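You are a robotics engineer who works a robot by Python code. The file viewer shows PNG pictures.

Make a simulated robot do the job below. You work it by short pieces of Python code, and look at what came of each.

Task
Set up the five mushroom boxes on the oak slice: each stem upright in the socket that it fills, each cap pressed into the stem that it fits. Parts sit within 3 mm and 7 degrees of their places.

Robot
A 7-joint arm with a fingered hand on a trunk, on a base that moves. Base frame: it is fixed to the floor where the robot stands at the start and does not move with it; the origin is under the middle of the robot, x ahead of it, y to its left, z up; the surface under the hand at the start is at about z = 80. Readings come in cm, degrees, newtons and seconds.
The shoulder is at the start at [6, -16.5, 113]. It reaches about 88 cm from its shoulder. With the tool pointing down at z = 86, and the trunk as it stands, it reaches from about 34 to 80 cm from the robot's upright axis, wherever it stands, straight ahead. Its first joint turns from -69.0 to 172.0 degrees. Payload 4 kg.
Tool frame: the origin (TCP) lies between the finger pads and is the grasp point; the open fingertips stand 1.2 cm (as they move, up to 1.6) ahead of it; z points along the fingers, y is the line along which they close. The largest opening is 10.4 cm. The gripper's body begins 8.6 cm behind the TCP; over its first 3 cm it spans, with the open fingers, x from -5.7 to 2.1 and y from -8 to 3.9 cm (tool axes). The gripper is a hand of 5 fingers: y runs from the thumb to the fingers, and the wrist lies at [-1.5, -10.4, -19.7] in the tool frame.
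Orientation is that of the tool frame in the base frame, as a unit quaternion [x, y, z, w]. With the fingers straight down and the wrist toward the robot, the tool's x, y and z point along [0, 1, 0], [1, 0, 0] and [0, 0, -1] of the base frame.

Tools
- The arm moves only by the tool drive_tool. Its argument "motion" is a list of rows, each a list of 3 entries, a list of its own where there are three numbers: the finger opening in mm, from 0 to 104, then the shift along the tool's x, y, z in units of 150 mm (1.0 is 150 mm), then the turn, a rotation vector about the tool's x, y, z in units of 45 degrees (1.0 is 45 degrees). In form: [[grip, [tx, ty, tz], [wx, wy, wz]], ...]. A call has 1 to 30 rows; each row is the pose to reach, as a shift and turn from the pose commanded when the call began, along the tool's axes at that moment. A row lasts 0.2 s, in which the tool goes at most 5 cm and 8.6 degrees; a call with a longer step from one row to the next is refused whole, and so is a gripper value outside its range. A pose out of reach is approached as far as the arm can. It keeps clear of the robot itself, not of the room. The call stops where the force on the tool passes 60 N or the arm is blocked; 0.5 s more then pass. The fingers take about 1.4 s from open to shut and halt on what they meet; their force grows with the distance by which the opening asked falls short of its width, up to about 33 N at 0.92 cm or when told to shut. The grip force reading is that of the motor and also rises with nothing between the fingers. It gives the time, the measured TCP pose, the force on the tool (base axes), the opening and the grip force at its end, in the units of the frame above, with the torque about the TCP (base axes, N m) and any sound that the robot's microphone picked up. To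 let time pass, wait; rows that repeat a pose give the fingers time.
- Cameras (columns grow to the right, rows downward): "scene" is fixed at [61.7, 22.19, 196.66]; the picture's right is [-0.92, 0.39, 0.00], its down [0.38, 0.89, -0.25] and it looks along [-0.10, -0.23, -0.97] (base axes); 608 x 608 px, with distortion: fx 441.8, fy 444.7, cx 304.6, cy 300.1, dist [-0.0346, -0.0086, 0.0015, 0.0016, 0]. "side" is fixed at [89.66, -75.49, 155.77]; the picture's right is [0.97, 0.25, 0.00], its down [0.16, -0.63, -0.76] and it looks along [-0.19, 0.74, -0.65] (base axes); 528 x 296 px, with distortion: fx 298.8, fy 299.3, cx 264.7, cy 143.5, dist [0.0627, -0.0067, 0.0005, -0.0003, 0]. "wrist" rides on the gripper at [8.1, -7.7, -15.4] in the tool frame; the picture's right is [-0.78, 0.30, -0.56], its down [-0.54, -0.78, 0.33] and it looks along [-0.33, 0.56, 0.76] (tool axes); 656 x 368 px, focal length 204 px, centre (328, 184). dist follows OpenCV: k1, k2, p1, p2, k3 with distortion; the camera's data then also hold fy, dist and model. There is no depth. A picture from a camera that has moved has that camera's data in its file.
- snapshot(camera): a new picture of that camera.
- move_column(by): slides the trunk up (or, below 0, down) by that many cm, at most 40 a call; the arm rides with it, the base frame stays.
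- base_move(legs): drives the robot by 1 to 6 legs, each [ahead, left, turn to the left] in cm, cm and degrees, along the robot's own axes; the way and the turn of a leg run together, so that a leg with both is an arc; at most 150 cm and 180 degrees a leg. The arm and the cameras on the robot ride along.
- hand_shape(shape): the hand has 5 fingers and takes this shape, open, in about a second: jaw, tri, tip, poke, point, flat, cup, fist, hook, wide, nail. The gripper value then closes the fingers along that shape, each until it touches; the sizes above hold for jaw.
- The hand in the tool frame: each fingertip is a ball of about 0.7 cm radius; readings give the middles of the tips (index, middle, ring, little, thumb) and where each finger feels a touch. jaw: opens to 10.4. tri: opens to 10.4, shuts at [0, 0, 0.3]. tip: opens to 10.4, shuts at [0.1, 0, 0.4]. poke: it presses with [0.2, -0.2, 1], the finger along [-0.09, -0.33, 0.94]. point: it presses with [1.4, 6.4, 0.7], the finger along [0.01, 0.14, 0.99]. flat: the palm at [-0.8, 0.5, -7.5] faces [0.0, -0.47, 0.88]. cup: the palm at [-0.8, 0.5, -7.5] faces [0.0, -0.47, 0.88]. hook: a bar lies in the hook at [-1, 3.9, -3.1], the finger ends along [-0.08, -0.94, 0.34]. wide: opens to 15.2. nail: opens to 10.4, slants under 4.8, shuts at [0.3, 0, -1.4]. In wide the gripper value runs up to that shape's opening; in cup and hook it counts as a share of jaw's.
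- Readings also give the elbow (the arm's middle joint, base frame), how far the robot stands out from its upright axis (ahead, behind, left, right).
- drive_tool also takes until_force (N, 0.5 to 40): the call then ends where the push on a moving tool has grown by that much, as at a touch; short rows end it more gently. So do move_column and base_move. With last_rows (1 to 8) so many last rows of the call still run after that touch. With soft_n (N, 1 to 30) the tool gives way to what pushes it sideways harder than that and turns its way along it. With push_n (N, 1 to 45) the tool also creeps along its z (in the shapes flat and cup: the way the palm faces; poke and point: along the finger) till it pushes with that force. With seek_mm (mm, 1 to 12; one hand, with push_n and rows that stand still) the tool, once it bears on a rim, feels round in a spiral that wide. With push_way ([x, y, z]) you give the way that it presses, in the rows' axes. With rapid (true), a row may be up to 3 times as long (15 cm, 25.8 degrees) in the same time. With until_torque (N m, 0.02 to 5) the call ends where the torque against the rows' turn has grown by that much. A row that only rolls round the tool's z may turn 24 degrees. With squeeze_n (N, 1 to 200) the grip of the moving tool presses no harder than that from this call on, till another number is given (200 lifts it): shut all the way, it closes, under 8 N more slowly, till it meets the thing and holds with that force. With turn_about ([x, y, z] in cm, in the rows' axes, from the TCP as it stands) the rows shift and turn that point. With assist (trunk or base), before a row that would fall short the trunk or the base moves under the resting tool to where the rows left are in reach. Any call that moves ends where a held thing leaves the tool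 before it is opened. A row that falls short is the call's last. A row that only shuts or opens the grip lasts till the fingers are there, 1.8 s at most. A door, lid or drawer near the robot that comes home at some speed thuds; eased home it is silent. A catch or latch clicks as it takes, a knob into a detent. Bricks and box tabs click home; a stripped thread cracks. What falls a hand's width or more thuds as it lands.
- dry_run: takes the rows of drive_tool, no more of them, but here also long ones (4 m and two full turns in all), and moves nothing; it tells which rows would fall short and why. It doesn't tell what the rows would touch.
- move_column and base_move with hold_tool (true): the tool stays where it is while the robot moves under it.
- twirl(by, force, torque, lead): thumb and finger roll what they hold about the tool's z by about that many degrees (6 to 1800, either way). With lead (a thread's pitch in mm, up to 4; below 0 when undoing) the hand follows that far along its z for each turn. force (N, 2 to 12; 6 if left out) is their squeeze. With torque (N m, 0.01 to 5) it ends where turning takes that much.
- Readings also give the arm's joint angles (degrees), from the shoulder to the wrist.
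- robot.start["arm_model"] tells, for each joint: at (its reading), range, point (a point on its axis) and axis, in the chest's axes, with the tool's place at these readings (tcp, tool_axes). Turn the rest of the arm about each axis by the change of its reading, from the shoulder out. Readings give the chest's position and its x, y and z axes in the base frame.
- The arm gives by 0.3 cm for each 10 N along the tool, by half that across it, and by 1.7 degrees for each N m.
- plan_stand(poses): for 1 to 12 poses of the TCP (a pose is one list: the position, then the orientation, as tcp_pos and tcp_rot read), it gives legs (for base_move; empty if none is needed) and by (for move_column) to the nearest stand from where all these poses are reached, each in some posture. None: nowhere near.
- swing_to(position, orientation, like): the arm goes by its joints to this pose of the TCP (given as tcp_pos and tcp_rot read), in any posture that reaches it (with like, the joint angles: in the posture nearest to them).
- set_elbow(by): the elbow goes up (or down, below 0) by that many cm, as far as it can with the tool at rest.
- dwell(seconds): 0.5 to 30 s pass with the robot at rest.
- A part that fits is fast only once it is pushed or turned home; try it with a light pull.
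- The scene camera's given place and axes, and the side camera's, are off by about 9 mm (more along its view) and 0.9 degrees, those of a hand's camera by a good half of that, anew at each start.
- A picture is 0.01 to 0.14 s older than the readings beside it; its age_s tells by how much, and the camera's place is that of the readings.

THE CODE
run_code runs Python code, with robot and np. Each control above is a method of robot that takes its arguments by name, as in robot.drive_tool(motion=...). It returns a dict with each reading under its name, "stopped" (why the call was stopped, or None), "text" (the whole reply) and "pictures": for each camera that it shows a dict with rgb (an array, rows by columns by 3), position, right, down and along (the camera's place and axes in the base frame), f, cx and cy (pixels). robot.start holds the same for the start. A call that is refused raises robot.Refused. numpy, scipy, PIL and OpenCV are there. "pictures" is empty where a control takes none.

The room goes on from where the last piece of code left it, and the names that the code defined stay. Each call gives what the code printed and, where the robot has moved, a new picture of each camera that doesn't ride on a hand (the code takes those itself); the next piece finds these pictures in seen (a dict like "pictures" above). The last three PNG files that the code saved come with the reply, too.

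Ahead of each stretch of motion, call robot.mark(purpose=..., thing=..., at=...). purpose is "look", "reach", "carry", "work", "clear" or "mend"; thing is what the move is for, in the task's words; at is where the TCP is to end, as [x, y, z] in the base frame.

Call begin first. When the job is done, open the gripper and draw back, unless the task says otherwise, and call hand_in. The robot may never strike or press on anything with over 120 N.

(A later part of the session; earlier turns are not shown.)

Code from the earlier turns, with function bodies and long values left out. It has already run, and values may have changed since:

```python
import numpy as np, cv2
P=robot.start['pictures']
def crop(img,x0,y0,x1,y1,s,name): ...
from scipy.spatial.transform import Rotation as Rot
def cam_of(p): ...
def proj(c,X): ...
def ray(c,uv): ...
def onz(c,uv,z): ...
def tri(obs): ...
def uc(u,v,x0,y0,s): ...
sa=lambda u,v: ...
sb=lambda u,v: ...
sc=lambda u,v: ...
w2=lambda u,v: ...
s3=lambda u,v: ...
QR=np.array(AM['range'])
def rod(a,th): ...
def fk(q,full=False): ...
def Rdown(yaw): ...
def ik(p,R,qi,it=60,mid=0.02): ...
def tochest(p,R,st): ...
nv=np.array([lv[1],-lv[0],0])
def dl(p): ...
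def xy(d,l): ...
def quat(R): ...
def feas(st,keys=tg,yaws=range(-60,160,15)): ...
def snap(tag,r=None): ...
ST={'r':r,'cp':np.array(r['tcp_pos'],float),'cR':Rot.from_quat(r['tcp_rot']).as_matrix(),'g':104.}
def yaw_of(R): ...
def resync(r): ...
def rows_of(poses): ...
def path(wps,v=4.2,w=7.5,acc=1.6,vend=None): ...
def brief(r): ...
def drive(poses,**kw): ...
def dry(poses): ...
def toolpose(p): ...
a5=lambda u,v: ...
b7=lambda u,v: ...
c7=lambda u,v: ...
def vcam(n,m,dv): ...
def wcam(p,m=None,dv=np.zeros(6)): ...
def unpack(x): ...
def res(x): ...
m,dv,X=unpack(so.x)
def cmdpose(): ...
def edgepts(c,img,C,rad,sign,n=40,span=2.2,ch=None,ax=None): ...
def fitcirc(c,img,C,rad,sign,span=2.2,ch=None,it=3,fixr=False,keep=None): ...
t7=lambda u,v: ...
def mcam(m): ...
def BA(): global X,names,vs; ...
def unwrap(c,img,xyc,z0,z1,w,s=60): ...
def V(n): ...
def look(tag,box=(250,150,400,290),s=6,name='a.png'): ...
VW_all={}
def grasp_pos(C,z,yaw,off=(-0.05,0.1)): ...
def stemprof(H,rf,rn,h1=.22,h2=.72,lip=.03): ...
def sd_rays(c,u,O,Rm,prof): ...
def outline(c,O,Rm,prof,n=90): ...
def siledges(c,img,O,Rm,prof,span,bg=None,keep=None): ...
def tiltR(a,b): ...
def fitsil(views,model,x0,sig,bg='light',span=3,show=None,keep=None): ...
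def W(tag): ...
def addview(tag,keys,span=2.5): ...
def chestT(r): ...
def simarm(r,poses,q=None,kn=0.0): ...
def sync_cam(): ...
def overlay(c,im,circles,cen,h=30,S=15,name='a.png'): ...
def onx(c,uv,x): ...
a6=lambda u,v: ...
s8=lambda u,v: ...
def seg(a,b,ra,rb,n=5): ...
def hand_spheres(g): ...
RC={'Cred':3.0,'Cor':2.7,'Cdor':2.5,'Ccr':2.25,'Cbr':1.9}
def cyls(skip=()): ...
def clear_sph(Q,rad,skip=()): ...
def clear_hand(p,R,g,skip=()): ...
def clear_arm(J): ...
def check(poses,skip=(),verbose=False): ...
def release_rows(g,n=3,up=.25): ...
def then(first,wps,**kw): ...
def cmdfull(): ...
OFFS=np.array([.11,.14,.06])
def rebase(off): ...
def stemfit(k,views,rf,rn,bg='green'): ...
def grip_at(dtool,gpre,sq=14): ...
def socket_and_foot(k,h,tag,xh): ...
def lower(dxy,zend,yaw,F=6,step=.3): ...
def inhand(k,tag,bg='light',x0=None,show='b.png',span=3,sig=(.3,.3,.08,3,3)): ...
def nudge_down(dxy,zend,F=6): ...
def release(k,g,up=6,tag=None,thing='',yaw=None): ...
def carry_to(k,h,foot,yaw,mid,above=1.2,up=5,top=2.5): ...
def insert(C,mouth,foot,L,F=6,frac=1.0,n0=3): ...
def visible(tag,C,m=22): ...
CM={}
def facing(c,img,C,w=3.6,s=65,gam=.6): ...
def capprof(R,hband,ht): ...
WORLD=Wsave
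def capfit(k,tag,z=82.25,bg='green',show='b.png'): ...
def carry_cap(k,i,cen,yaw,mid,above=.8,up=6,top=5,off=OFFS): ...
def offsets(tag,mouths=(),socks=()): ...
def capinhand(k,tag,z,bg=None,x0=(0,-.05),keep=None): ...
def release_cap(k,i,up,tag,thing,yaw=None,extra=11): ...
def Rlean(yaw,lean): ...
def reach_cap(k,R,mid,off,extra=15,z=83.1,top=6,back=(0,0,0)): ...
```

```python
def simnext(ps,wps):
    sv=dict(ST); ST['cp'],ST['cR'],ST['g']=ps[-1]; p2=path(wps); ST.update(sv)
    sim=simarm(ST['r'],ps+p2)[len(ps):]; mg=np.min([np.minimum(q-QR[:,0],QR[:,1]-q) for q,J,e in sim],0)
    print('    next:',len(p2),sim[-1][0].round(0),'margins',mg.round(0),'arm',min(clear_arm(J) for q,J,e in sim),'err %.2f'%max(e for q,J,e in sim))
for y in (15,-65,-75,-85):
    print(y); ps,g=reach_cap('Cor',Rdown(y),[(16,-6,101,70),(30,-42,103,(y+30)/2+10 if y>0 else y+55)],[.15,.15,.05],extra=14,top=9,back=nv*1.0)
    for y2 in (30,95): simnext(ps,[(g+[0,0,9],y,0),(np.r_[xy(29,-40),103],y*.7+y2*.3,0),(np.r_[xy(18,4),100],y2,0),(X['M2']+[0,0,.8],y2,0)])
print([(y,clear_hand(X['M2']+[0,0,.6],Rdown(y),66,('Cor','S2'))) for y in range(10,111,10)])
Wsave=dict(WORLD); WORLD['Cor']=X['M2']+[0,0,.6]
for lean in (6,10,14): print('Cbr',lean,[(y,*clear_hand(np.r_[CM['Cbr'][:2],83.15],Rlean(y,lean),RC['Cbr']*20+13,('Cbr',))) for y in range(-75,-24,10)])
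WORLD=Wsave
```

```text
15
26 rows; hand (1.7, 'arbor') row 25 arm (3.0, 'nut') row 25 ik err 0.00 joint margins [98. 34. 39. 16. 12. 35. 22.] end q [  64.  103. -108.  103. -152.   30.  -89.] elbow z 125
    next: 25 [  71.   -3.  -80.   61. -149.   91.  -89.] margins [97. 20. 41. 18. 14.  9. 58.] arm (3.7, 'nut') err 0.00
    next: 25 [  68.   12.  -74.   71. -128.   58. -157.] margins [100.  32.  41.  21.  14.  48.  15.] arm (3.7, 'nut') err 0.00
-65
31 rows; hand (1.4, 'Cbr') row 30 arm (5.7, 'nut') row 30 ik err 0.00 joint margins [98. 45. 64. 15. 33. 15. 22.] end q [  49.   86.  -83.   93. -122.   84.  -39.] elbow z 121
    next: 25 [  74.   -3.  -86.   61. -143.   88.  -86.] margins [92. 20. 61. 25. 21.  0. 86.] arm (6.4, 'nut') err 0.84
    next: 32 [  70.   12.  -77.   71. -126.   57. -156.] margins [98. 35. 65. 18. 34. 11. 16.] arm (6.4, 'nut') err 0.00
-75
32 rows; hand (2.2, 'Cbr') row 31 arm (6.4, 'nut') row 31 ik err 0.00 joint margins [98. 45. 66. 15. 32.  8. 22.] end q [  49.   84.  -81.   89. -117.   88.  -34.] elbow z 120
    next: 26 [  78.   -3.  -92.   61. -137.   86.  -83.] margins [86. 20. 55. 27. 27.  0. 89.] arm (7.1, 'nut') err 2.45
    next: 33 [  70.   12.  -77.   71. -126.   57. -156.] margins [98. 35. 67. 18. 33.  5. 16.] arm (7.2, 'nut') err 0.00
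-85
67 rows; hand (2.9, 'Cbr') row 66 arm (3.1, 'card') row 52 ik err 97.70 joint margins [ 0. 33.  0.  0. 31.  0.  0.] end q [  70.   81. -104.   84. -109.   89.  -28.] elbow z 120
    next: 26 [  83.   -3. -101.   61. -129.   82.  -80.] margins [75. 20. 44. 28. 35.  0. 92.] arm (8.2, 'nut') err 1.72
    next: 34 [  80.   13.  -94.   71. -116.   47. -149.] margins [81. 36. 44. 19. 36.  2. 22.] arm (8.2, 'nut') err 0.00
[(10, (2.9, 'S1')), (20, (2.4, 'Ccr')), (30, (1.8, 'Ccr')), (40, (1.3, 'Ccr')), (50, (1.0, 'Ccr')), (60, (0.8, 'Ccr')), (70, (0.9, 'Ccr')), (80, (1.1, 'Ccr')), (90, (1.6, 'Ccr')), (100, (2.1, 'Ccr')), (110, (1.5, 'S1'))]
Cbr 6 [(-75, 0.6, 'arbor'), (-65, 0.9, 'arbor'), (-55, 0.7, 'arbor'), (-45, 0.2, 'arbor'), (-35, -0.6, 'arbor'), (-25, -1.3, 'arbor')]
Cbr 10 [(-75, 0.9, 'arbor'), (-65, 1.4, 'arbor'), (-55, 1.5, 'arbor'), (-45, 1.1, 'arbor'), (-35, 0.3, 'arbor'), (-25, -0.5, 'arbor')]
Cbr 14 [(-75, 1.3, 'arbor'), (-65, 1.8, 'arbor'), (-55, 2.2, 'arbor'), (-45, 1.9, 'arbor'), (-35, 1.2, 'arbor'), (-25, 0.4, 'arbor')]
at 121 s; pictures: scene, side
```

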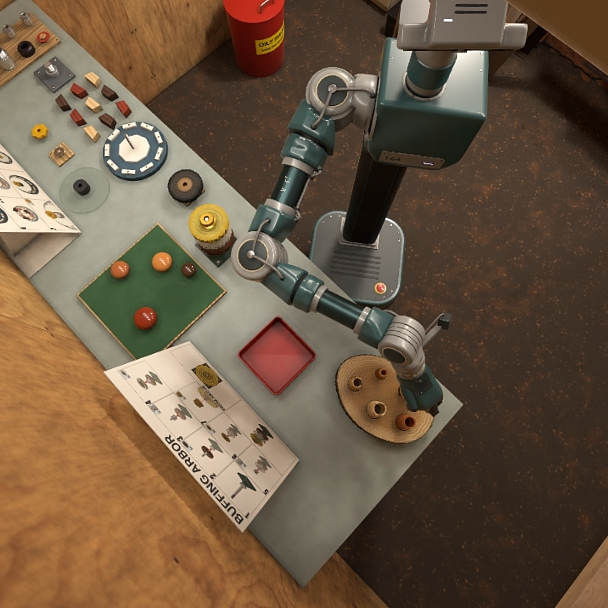

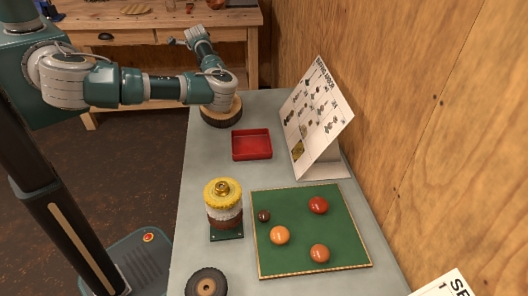

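```python
def reach_cap(k,R,mid,off,extra=15,z=83.1,top=6,back=(0,0,0),**kw):
    rebase(np.array(off)); go=RC[k]*20+extra
    g=np.r_[CM[k][:2],z-.37]-R@np.array([0,0,.37])
    ps=path([(np.r_[xy(d,l),zz],y,ST['g']+(go-ST['g'])*(i+1)/len(mid)) for i,(d,l,zz,y) in enumerate(mid)]+[(g+[0,0,top]+back,R,go),(g,R,go)],vend=.5,**kw)
    check(ps,(k,)); return ps,g
ps,g=reach_cap('Cor',Rdown(-62),[(15,-6,100,65),(30,-41,101,-12)],[.1,.1,.05],extra=14,top=8,z=83.12,back=nv*.7,v=4.5,w=8.0)
print([clear_hand(p,R,gg,('Cor',)) for p,R,gg in ps[-14:]]); dry(ps)
```

```text
28 rows; hand (1.3, 'Cbr') row 27 arm (5.4, 'nut') row 27 ik err 0.00 joint margins [98. 45. 65. 14. 29. 17. 22.] end q [  48.   86.  -82.   94. -123.   83.  -40.] elbow z 121
[(12.7, 'arbor'), (11.5, 'arbor'), (10.4, 'arbor'), (9.4, 'arbor'), (8.7, 'arbor'), (8.3, 'arbor'), (8.1, 'arbor'), (7.5, 'arbor'), (5.9, 'Cbr'), (4.0, 'Cbr'), (2.8, 'Cbr'), (2.0, 'Cbr'), (1.5, 'Cbr'), (1.3, 'Cbr')]
28 rows; every row is in reach
fingertips at the last pose, as now bent (base frame): [[83.8, -32.0, 82.7], [82.3, -32.9, 82.7], [78.9, -30.0, 88.7], [77.9, -30.5, 89.4], [79.8, -26.2, 82.8]]
at 121 s; pictures: scene, side
```

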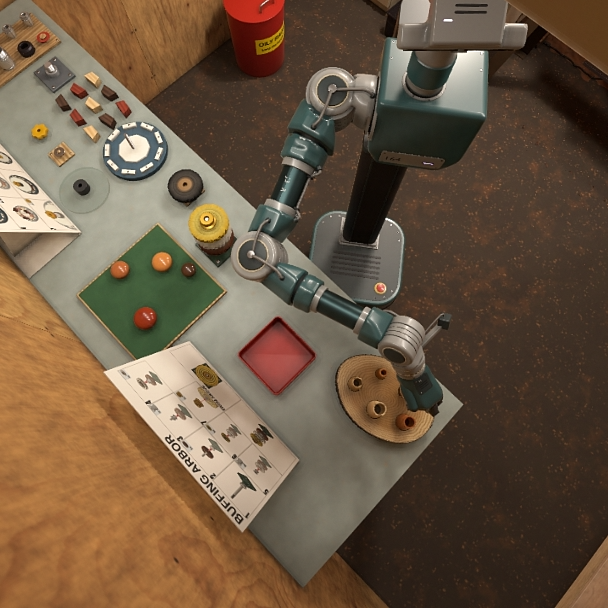

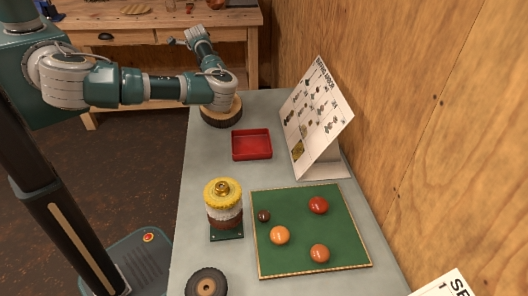

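```python
robot.mark(purpose='reach',thing='second largest cap',at=[float(a) for a in g])
r=drive(ps); c,im=look('atCor',box=(240,140,410,310),s=5)
x,d=capfit('Cor','atCor')
```

```text
t 126.7 stop None tcp [81.44, -29.6, 83.18] err [-0.13 -0.29  0.06] yaw -62.2 z [ 0. -0. -1.] F [0.3, -0.5, -0.8] M [-0.01, 0.02, 0.01] w 6.8 gf 0.0
  tips [[0.89, 4.15, 0.35], [-1.0, 4.09, 0.36], [0.06, -4.2, 0.31]] q [42.3, 86.7, -76.1, 95.4, -124.2, 83.7, -39.4] elbow [63.3, -44.94, 120.8] [  6.65 -65.49] chest z 123.36
  >> joints allow a turn about the tool's z of: [360.0, -180.0]
atCor tool [ 81.59 -29.59  83.02] yaw -62.0 z [0.002, -0.001, -1.0] cmd [ 81.45 -29.4   83.07]
Cor [ 81.65 -29.32   2.75   0.86] n [62] res 0.14 underside in tool [ 0.18 -0.22  0.77]
at 127 s; pictures: scene, side, a.png, b.png
```

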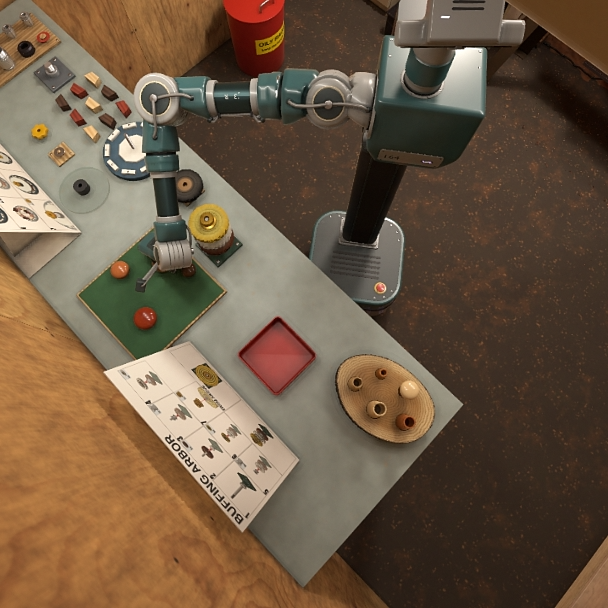

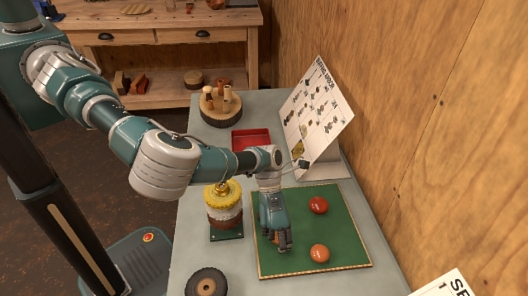

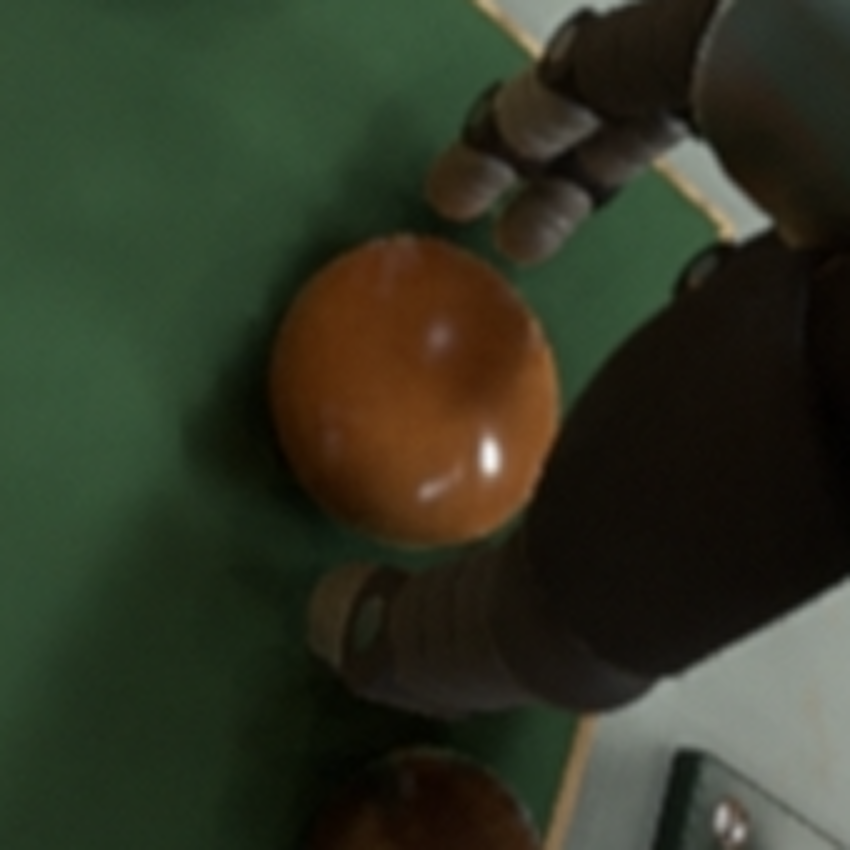

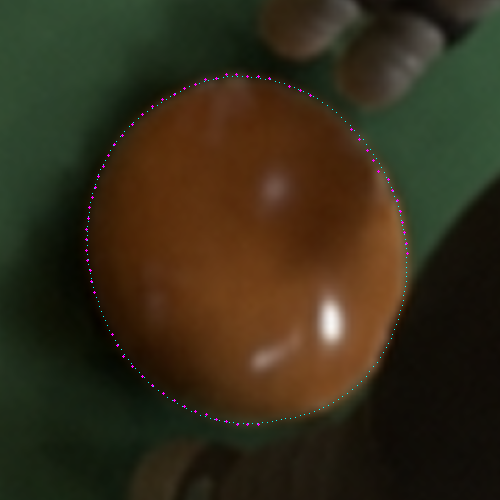

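```python
r=grip_at([.1,-.08,-.15],60,sq=22)
c,im=look('gripCor',box=(240,140,410,310),s=5)
x,d=capfit('Cor','gripCor'); zc=d[2]
ps,g,L=carry_cap('Cor','2',[0,-.05],32,[(29,-43,101,-10),(18,4,101,34)],up=7); dry(ps)
```

```text
t 128.2 stop None tcp [81.47, -29.45, 83.24] err [-0.17  0.02  0.07] yaw -62.2 z [ 0.  0. -1.] F [0.4, 1.2, 0.6] M [0.03, -0.01, 0.0] w 4.62 gf 22.0
  tips [[0.97, 3.02, 0.37], [-0.93, 3.08, 0.48], [0.08, -3.14, 0.37]] q [42.5, 86.7, -75.9, 95.5, -124.1, 84.1, -39.6] elbow [63.3, -44.94, 120.8] [  6.65 -65.49] chest z 123.36
  >> touch: [[0.8, 2.59, 0.65], [-0.65, 2.61, 0.49], -, -, [-0.12, -2.65, 0.47]]
  >> joints allow a turn about the tool's z of: [360.0, -180.0]
gripCor tool [ 81.52 -29.35  83.33] yaw -62.0 z [0.001, 0.0, -1.0] cmd [ 81.49 -29.3   83.22]
Cor [ 81.54 -29.3    2.76   0.87] n [45] res 0.11 underside in tool [ 0.04 -0.04  1.08]
30 rows; hand (2.2, 'Cbr') row 0 arm (6.2, 'nut') row 0 ik err 0.00 joint margins [96. 20. 71. 18. 13. 10. 77.] end q [  70.   -3.  -76.   62. -151.   92.  -93.] elbow z 112
load clearance [3.2, 4.1, 6.4, 7.6, 7.1, 6.9, 7.1, 7.5, 8.2, 9.3, 11.1, 13.3, 16.0, 18.2, 19.1, 20.0, 17.4, 14.0, 11.1, 9.0, 8.2, 6.6, 5.9, 5.6, 6.1, 6.2, 4.9, 4.1, 3.7, 3.5]
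30 rows; every row is in reach
fingertips at the last pose, as now bent (base frame): [[41.9, 37.0, 93.4], [42.9, 35.5, 93.4], [40.6, 32.2, 99.6], [41.1, 31.2, 100.3], [37.2, 33.0, 93.5]]
at 128 s; pictures: scene, side, a.png, b.png
```

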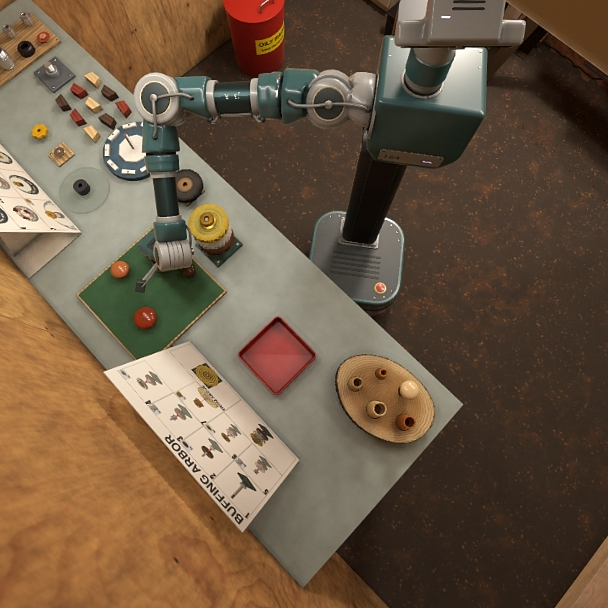

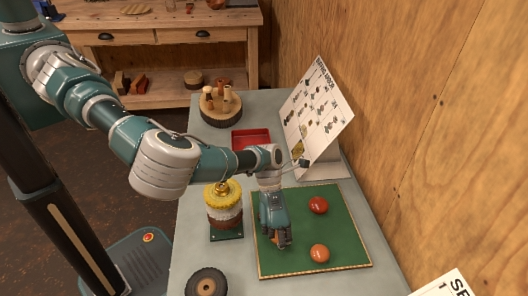

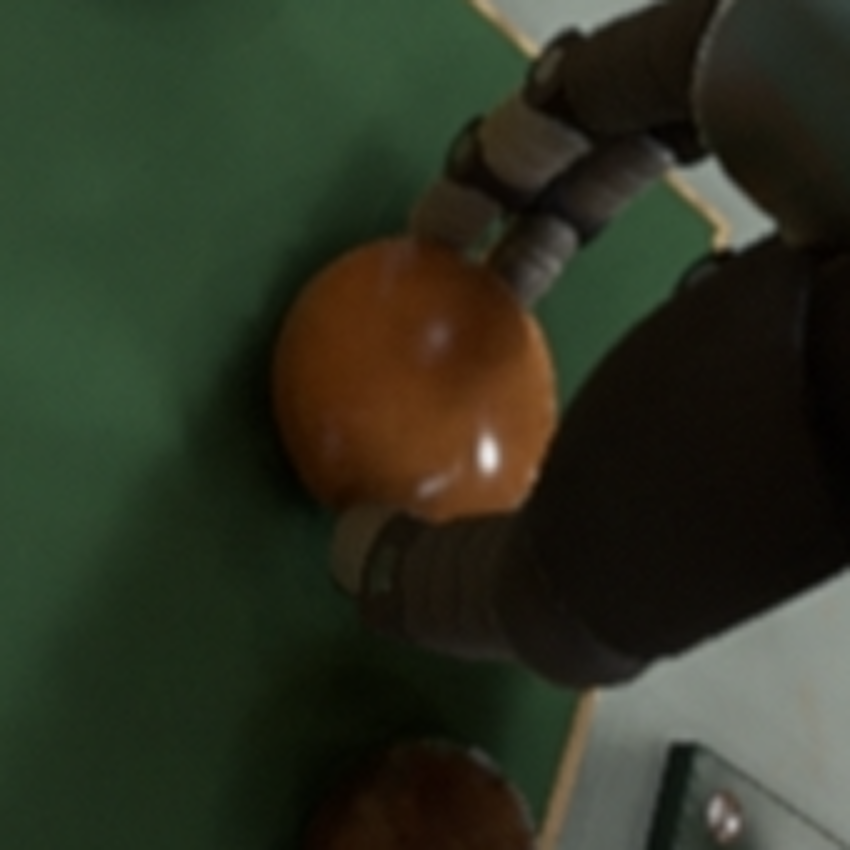

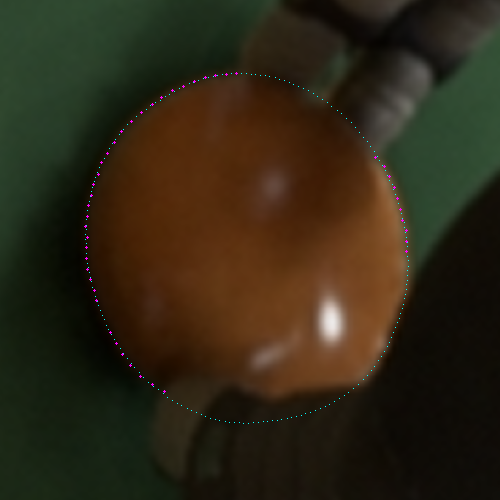

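```python
robot.mark(purpose='carry',thing='second largest cap',at=[float(g[0]),float(g[1]),float(g[2]-1.6)])
L2=L
r=drive(path([(ST['cp']+[0,0,3],ST['cR'],0)])); c,im=look('liftCor',name=None)
capinhand('Cor','gripCor',zc,'green'); x=capinhand('Cor','liftCor',zc,'green')
```

```text
t 129.5 stop stopped in row 3: the held thing left the tool; the commanded pose is now the measured one tcp [81.51, -29.4, 85.94] err [-0.09 -0.24 -0.34] yaw -62.2 z [ 0.  0. -1.] F [0.4, 0.0, -0.5] M [0.02, 0.01, 0.0] w 1.19 gf 0.0
  tips [[0.94, 1.4, 0.37], [-0.9, 1.44, 0.34], [0.09, -1.21, 0.26]] q [43.8, 89.2, -73.9, 98.4, -122.9, 87.0, -41.0] elbow [62.92, -45.9, 121.92] [  5.94 -66.23] chest z 123.36
  >> joints allow a turn about the tool's z of: [360.0, -200.0]
  >> stopped in row 3: the held thing left the tool; the commanded pose is now the measured one
liftCor tool [ 81.64 -29.4   86.03] yaw -62.0 z [0.002, 0.001, -1.0] cmd [ 81.41 -29.3   85.99]
Cor in hand [ 0.07 -0.05  2.74] n [46] res 0.10
Cor in hand [ 0.19 -0.32  2.65] n [8] res 0.53
at 130 s; pictures: scene, side, b.png
```

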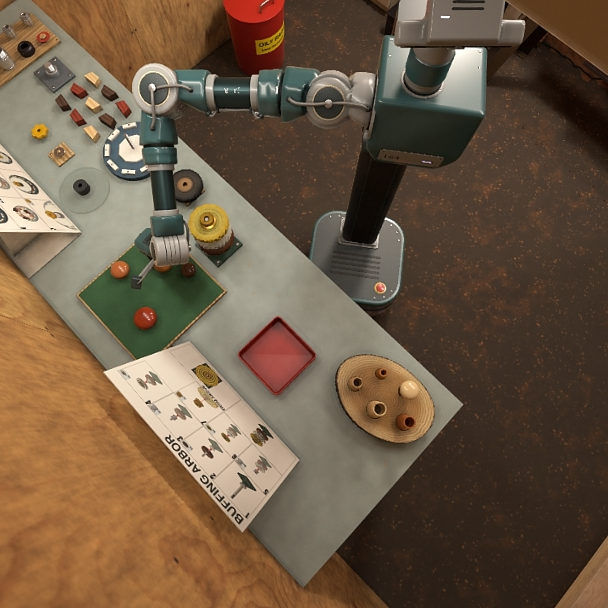

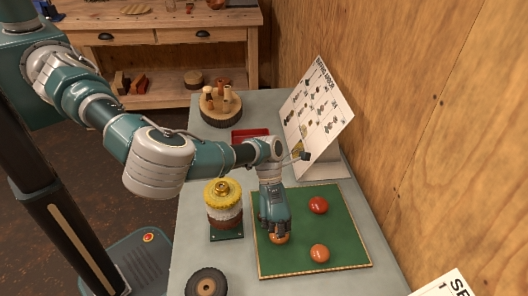

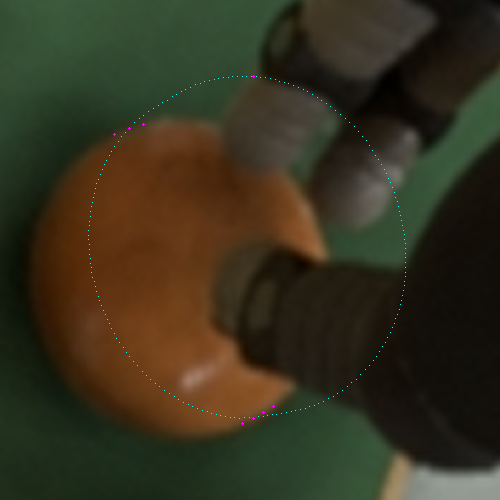

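```python
c,im=look('slipCor',box=(230,140,420,330),s=5)
x,d=capfit('Cor','slipCor')
s=robot.snapshot(camera='side')['pictures']['side']; crop(np.hstack([s['rgb'][195:260,245:340],P['side']['rgb'][195:260,245:340]]),0,0,190,65,7,'c.png')
```

```text
slipCor tool [ 81.63 -29.4   86.04] yaw -62.0 z [0.002, 0.001, -1.0] cmd [ 81.39 -29.28  85.99]
Cor [ 81.5  -29.26   2.75   0.89] n [63] res 0.12 underside in tool [-0.06 -0.18  3.79]
at 130 s; pictures: scene, side, a.png, b.png, c.png
```

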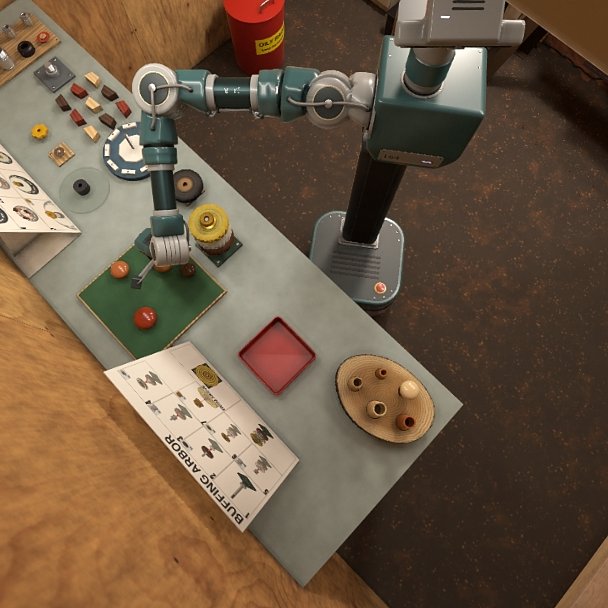

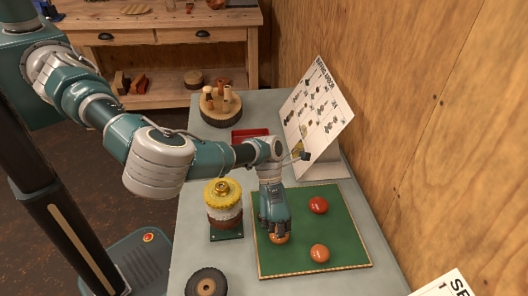

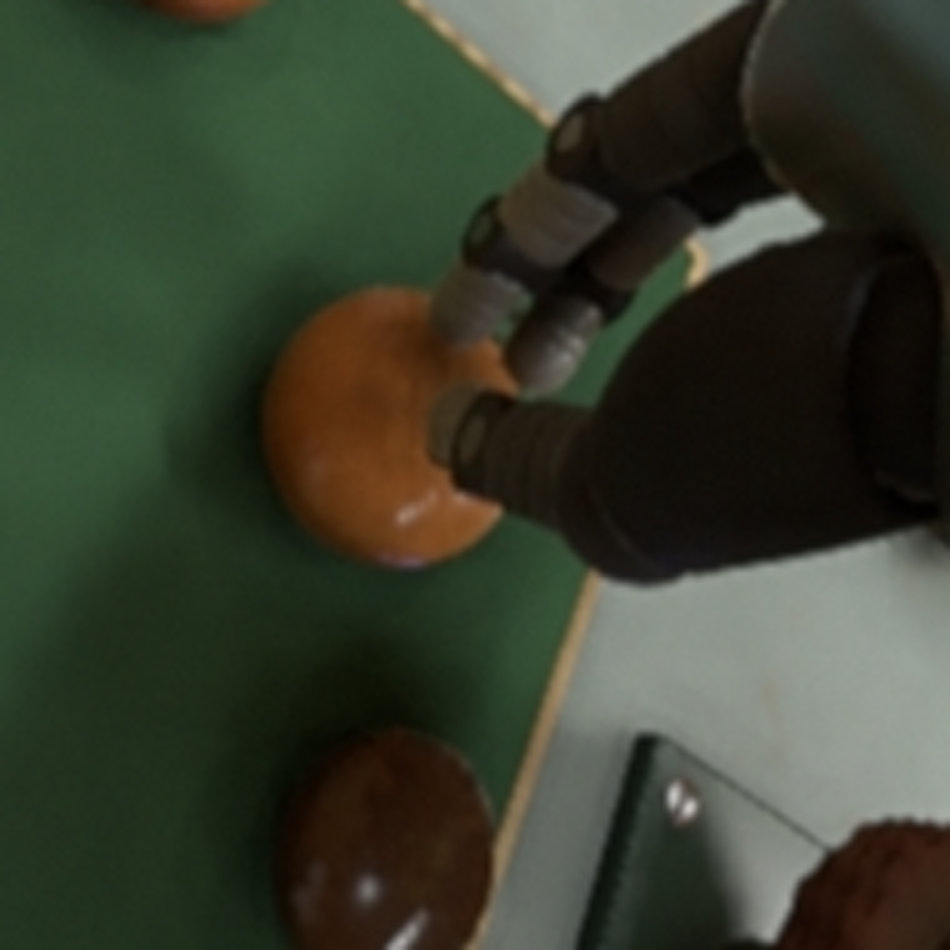

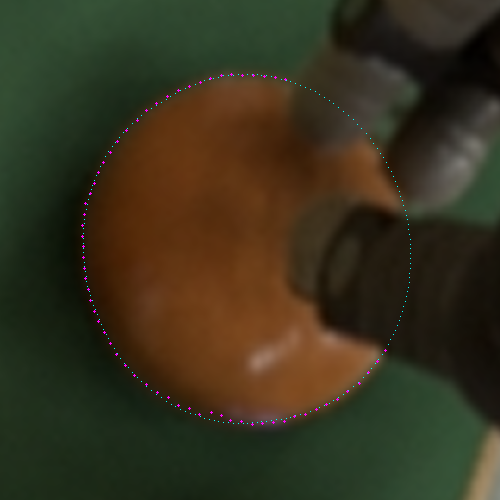

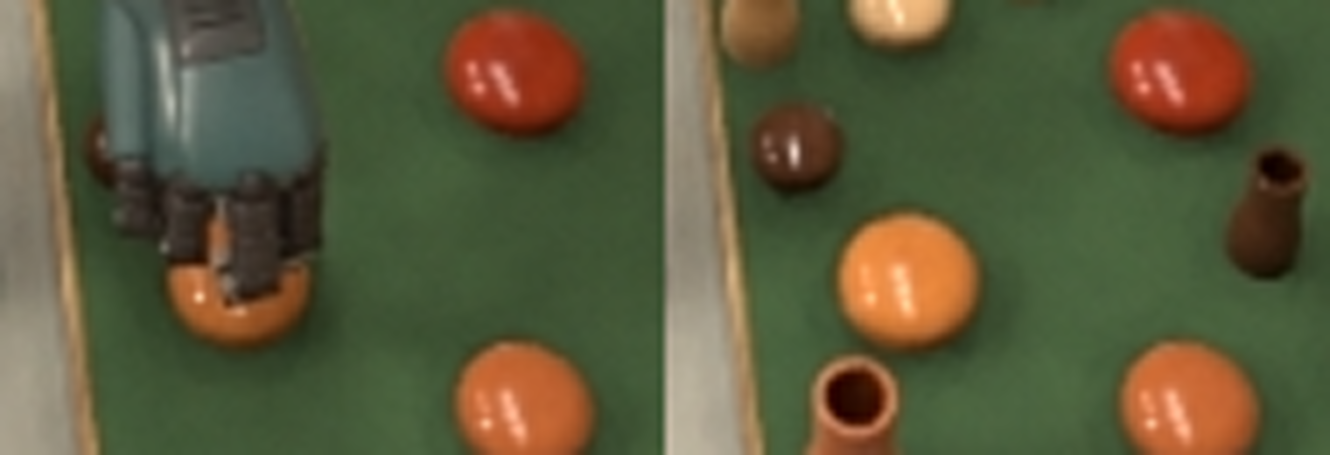

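```python
CM['Cor'][:2]=x[:2]
ST['cp']=ST['at'].copy(); ST['cR']=cmdfull()[1]
g=np.r_[x[:2],82.98]-ST['aR']@np.array([.04,-.07,0])
robot.mark(purpose='mend',thing='second largest cap',at=[float(a) for a in g])
r=drive(then([(np.r_[g[:2],86.0],Rdown(-62),69)]*4,[(g,-62,69)],v=1.5,vend=.4))
c,im=look('atCor2',box=(240,140,410,310),s=5); x,d=capfit('Cor','atCor2')
```

```text
t 131.9 stop None tcp [81.38, -29.33, 83.03] err [-0.12  0.01  0.05] yaw -62.2 z [ 0.  0. -1.] F [1.2, -0.9, 1.3] M [0.03, 0.01, -0.02] w 6.78 gf 0.0
  tips [[0.91, 4.15, 0.39], [-0.91, 4.0, 0.44], [0.02, -4.25, 0.28]] q [41.7, 86.3, -75.3, 95.4, -124.3, 84.1, -39.2] elbow [63.18, -44.73, 120.35] [  6.62 -65.25] chest z 123.36
  >> joints allow a turn about the tool's z of: [360.0, -180.0]
atCor2 tool [ 81.47 -29.18  82.92] yaw -62.0 z [0.002, 0.001, -1.0] cmd [ 81.37 -29.3   82.92]
Cor [ 81.41 -29.06   2.72   0.9 ] n [54] res 0.15 underside in tool [ 0.   -0.13  0.67]
at 132 s; pictures: scene, side, a.png, b.png
```

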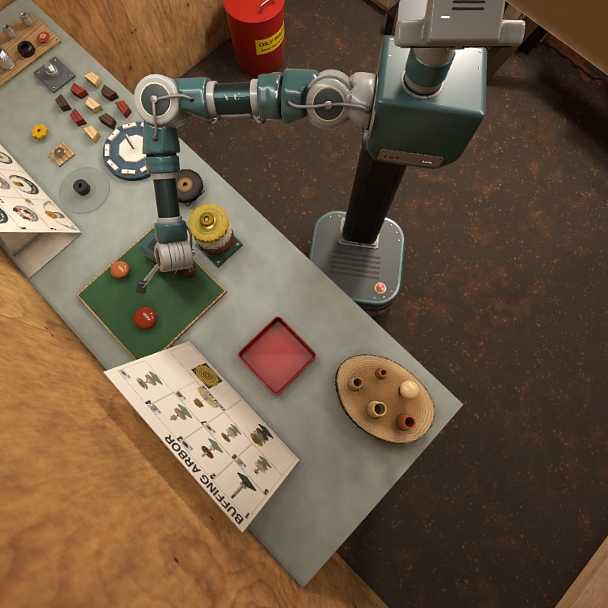

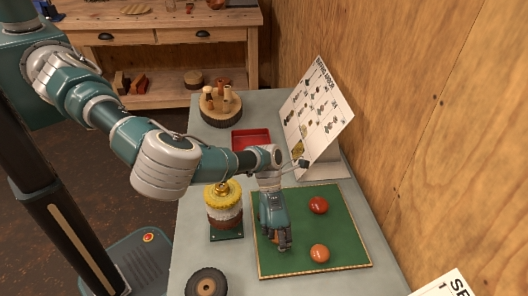

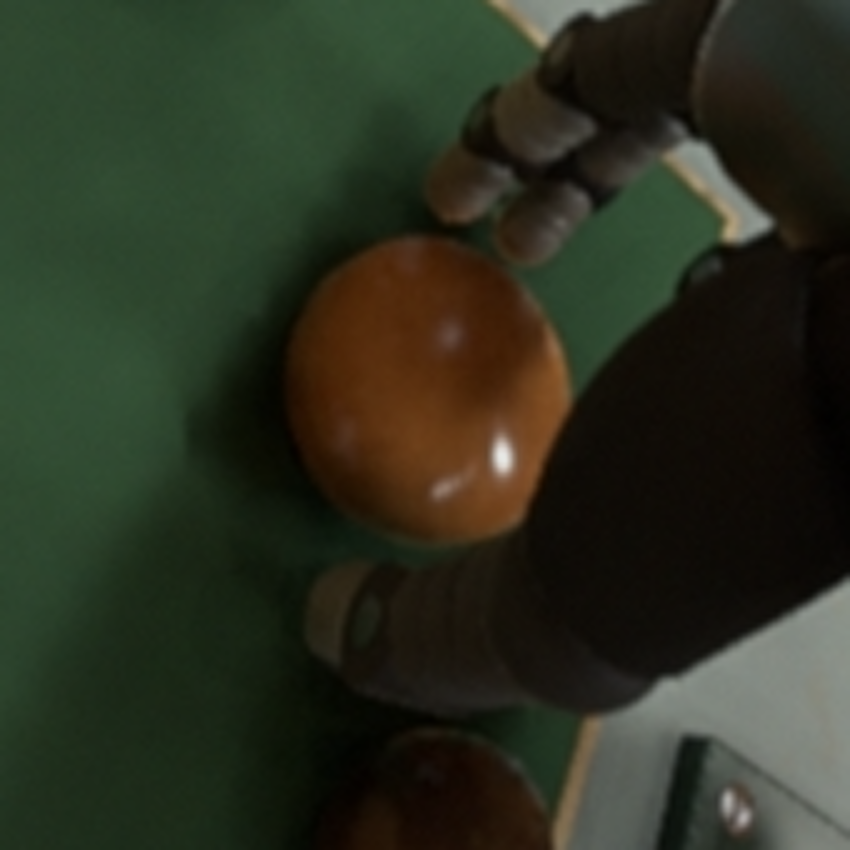

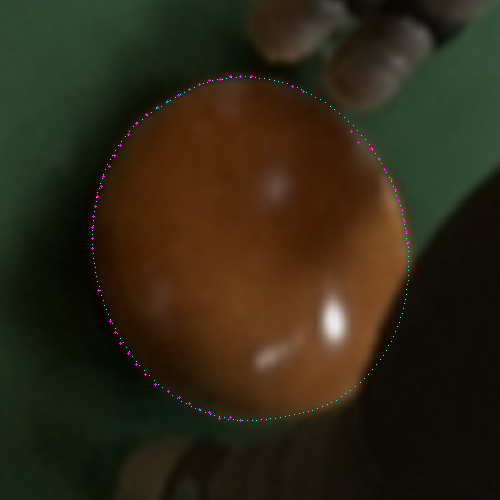

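```python
r=grip_at([0,0,0],60,sq=16)
c,im=look('gripCor2',box=(240,140,410,310),s=5)
x,d=capfit('Cor','gripCor2'); zc=d[2]
```

```text
t 133.2 stop None tcp [81.47, -29.24, 82.91] err [ 0.   -0.06 -0.01] yaw -62.2 z [ 0.  0. -1.] F [0.5, -0.5, 0.3] M [-0.03, -0.02, 0.0] w 4.83 gf 16.0
  tips [[0.9, 2.88, 0.51], [-0.95, 3.04, 0.38], [-0.04, -3.57, 0.35]] q [41.6, 86.2, -75.3, 95.3, -124.3, 84.0, -39.2] elbow [63.21, -44.86, 120.56] [  6.6  -65.38] chest z 123.36
  >> mean force: [0.26, 0.28, 0.04]
  >> touch: [[0.81, 2.45, 0.39], [-0.7, 2.5, 0.3], -, -, [-0.07, -2.93, 0.22]]
  >> joints allow a turn about the tool's z of: [360.0, -180.0]
gripCor2 tool [ 81.45 -29.22  83.  ] yaw -62.1 z [0.001, -0.0, -1.0] cmd [ 81.39 -29.28  82.94]
Cor [ 81.24 -29.08   2.79   0.82] n [37] res 0.14 underside in tool [-0.12 -0.23  0.75]
at 133 s; pictures: scene, side, a.png, b.png
```

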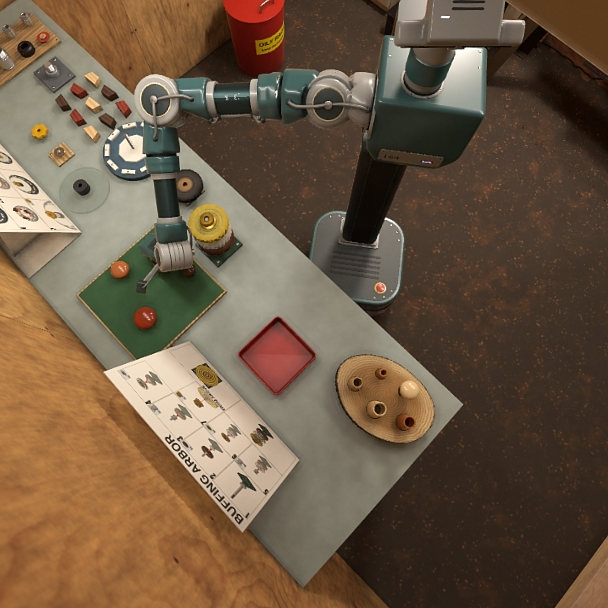

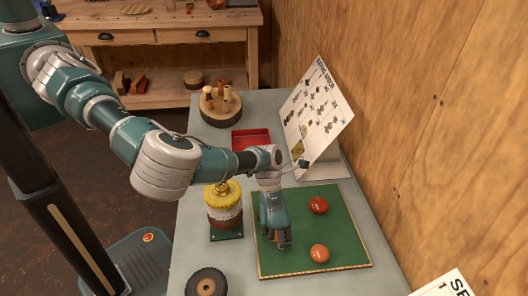

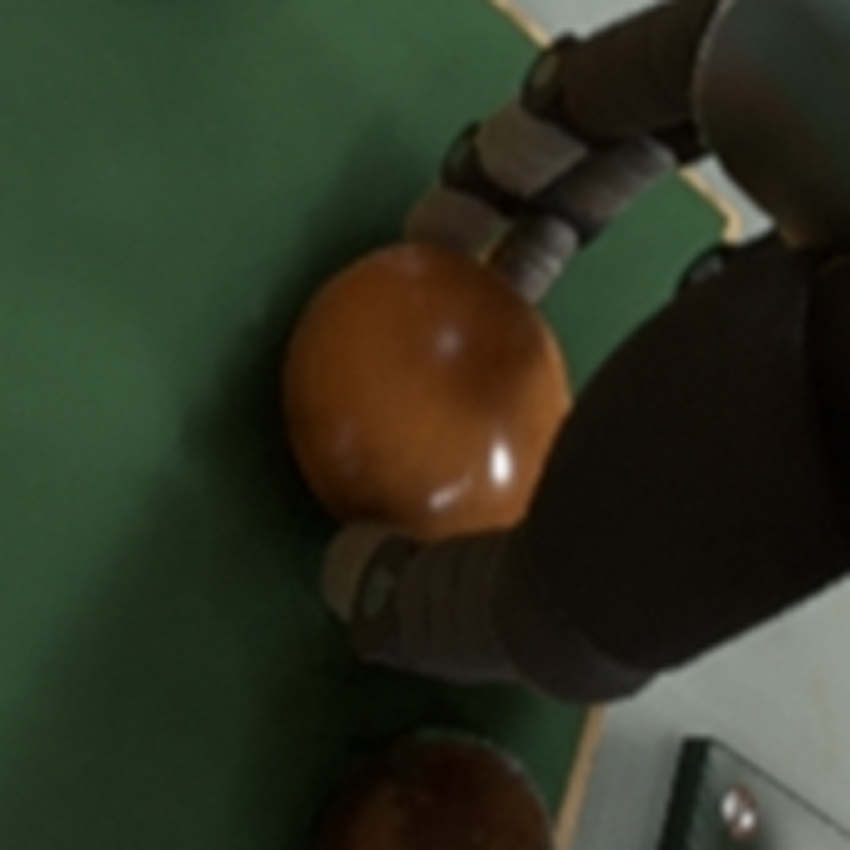

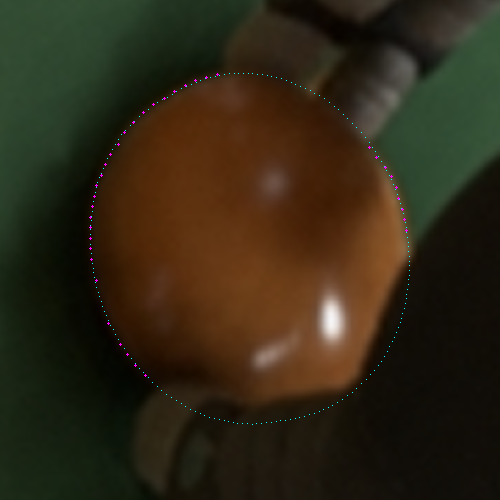

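```python
ps,g,L=carry_cap('Cor','2',[-.05,-.2],32,[(29,-43,101,-10),(18,4,100.5,34)],up=7)
robot.mark(purpose='carry',thing='second largest cap',at=[float(g[0]),float(g[1]),float(g[2]-1.6)])
r=drive(ps); c,im=look('rimM2',box=(200,120,420,368),s=4)
if not r['stopped']:
    o=offsets('rimM2',[],['H2']); x=capinhand('Cor','rimM2',zc,x0=(-.05,-.2))
```

```text
30 rows; hand (1.9, 'Cbr') row 0 arm (6.0, 'nut') row 0 ik err 0.00 joint margins [96. 19. 71. 18. 12. 10. 77.] end q [  70.   -4.  -76.   61. -152.   91.  -94.] elbow z 112
load clearance [3.1, 3.9, 6.2, 7.5, 7.0, 6.9, 7.0, 7.5, 8.2, 9.3, 11.0, 13.3, 16.0, 18.2, 19.0, 19.9, 17.3, 13.9, 10.9, 8.7, 7.7, 6.1, 5.4, 5.2, 5.7, 6.0, 4.7, 3.9, 3.6, 3.4]
t 139.7 stop None tcp [39.95, 34.78, 93.45] err [-0.1  -0.13 -0.06] yaw 32.3 z [ 0.01  0.   -1.  ] F [0.2, -0.7, -1.1] M [0.02, 0.04, -0.02] w 4.5 gf 16.4
  tips [[0.9, 2.76, 0.42], [-0.92, 2.87, 0.38], [0.15, -3.43, 0.32]] q [78.0, -1.7, -89.6, 63.5, -138.5, 87.3, -85.9] elbow [47.79, 0.2, 116.51] [  9.3  -17.83] chest z 123.38
  >> touch: [[0.79, 2.38, 0.38], [-0.62, 2.54, 0.29], -, -, [0.1, -2.89, 0.3]]
  >> joints allow a turn about the tool's z of: [40.0, -70.0]
rimM2 tool [40.22 34.99 93.66] yaw 32.3 z [0.001, 0.001, -1.0] cmd [39.9  34.75 93.42]
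H2 d [0.06 0.07 0.  ] e 0.015 n 18
Cor in hand [ 0.12 -0.13  2.56] n [77] res 0.32
at 140 s; pictures: scene, side, a.png, b.png
```

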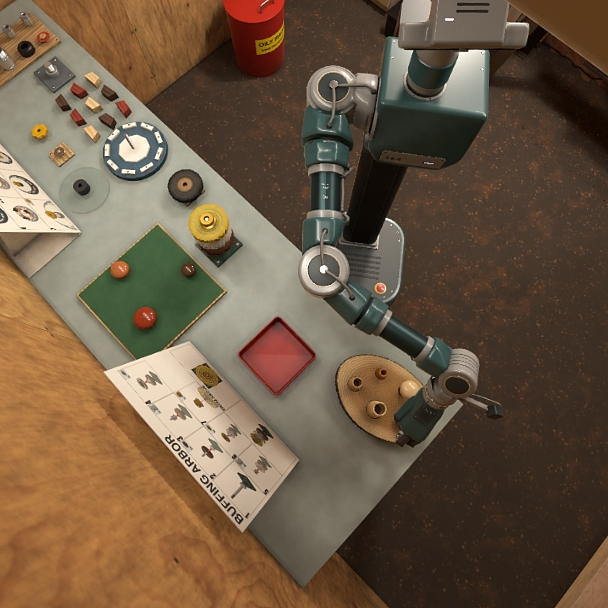

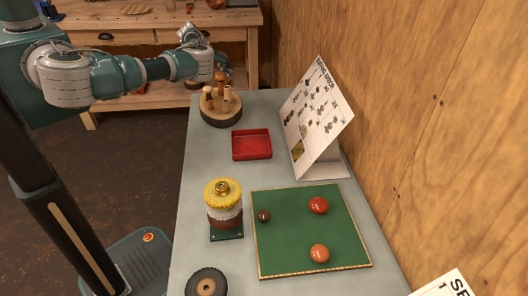

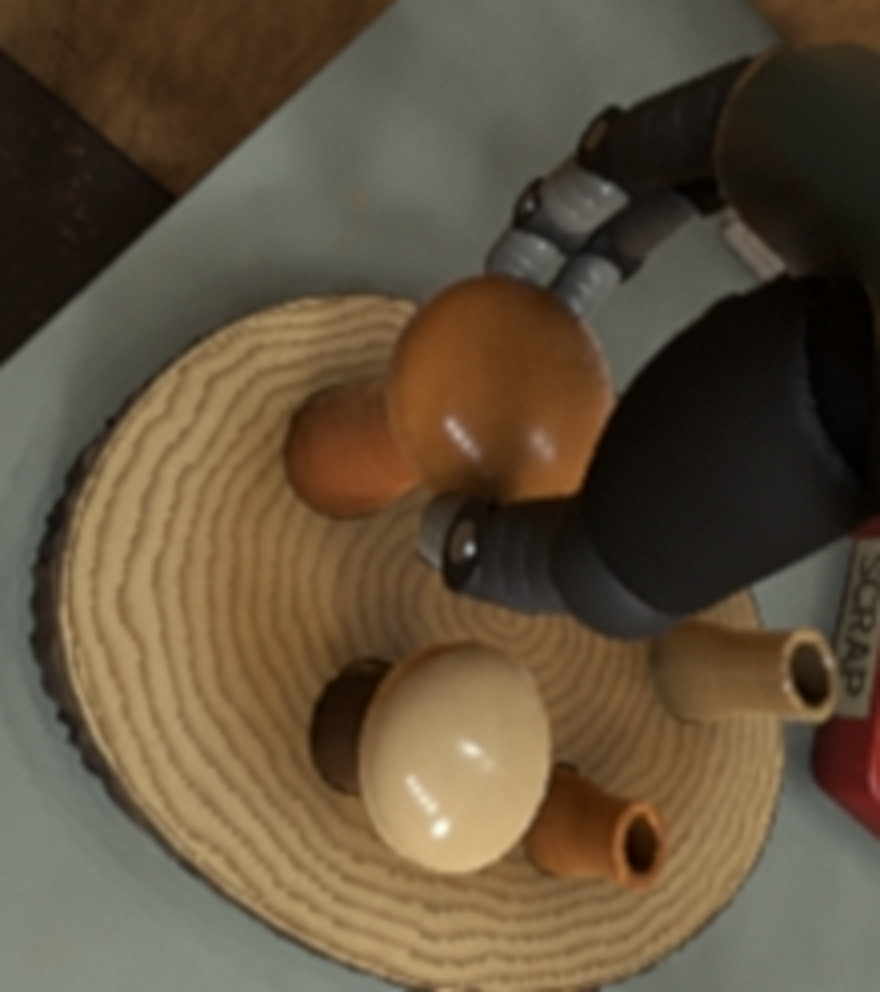

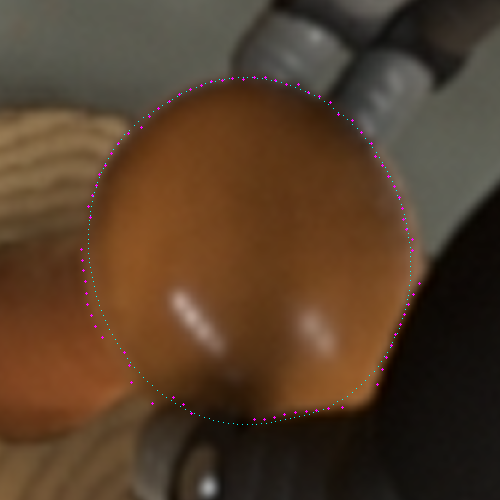

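```python
o=offsets('rimM2',['M3','M5'],['H2'])
a=VW_all['gripCor2']['rgb'][175:260,285:365]; b=VW_all['rimM2']['rgb'][175:260,285:365]
gm=lambda a:(255*(a/255.)**.65).astype(np.uint8)
crop(gm(np.hstack([a,b,(a//2+b//2)])),0,0,240,85,6,'c.png')
def capinhand(k,tag,z,bg=None,x0=(0,-.05),keep=None,R=None):
    p=VW_all[tag]; t,Rt=toolpose(p); c=wcam(p); F=np.diag([1,-1,-1.]); R=R or RC[k]
    mod=lambda x:(t+Rt@np.r_[x[:2],z],Rt@F,capprof(R,.88,RC[k]*.5))
    x,so,n=fitsil([(c,p['rgb'])],mod,[*x0],[.3,.3],bg=bg,show='b.png',span=2.5,keep=keep); print(k,'in hand',x,'n',n,'res %.2f'%(np.median(np.abs(so.fun))*.4)); return x
kp=lambda e:(e[:,1]<240)&((e[:,0]<335)|(e[:,1]<218))
capinhand('Cor','gripCor2',zc,'green',R=2.75); x=capinhand('Cor','rimM2',zc,x0=(-.05,-.2),keep=kp,R=2.72)
print('plug - mouth',ST['at']+ST['aR']@np.r_[x,L]-X['M2'])
```

```text
M3 d [0.14 0.07 0.  ] r 0.91 e 0.026 n 40
M5 d [0.1  0.09 0.  ] r 0.61 e 0.015 n 39
H2 d [0.06 0.07 0.  ] e 0.015 n 18
Cor in hand [-0.08 -0.23] n [35] res 0.14
Cor in hand [-0.02 -0.26] n [50] res 0.28
plug - mouth [0.11 0.08 0.94]
at 140 s; pictures: c.png, b.png
```

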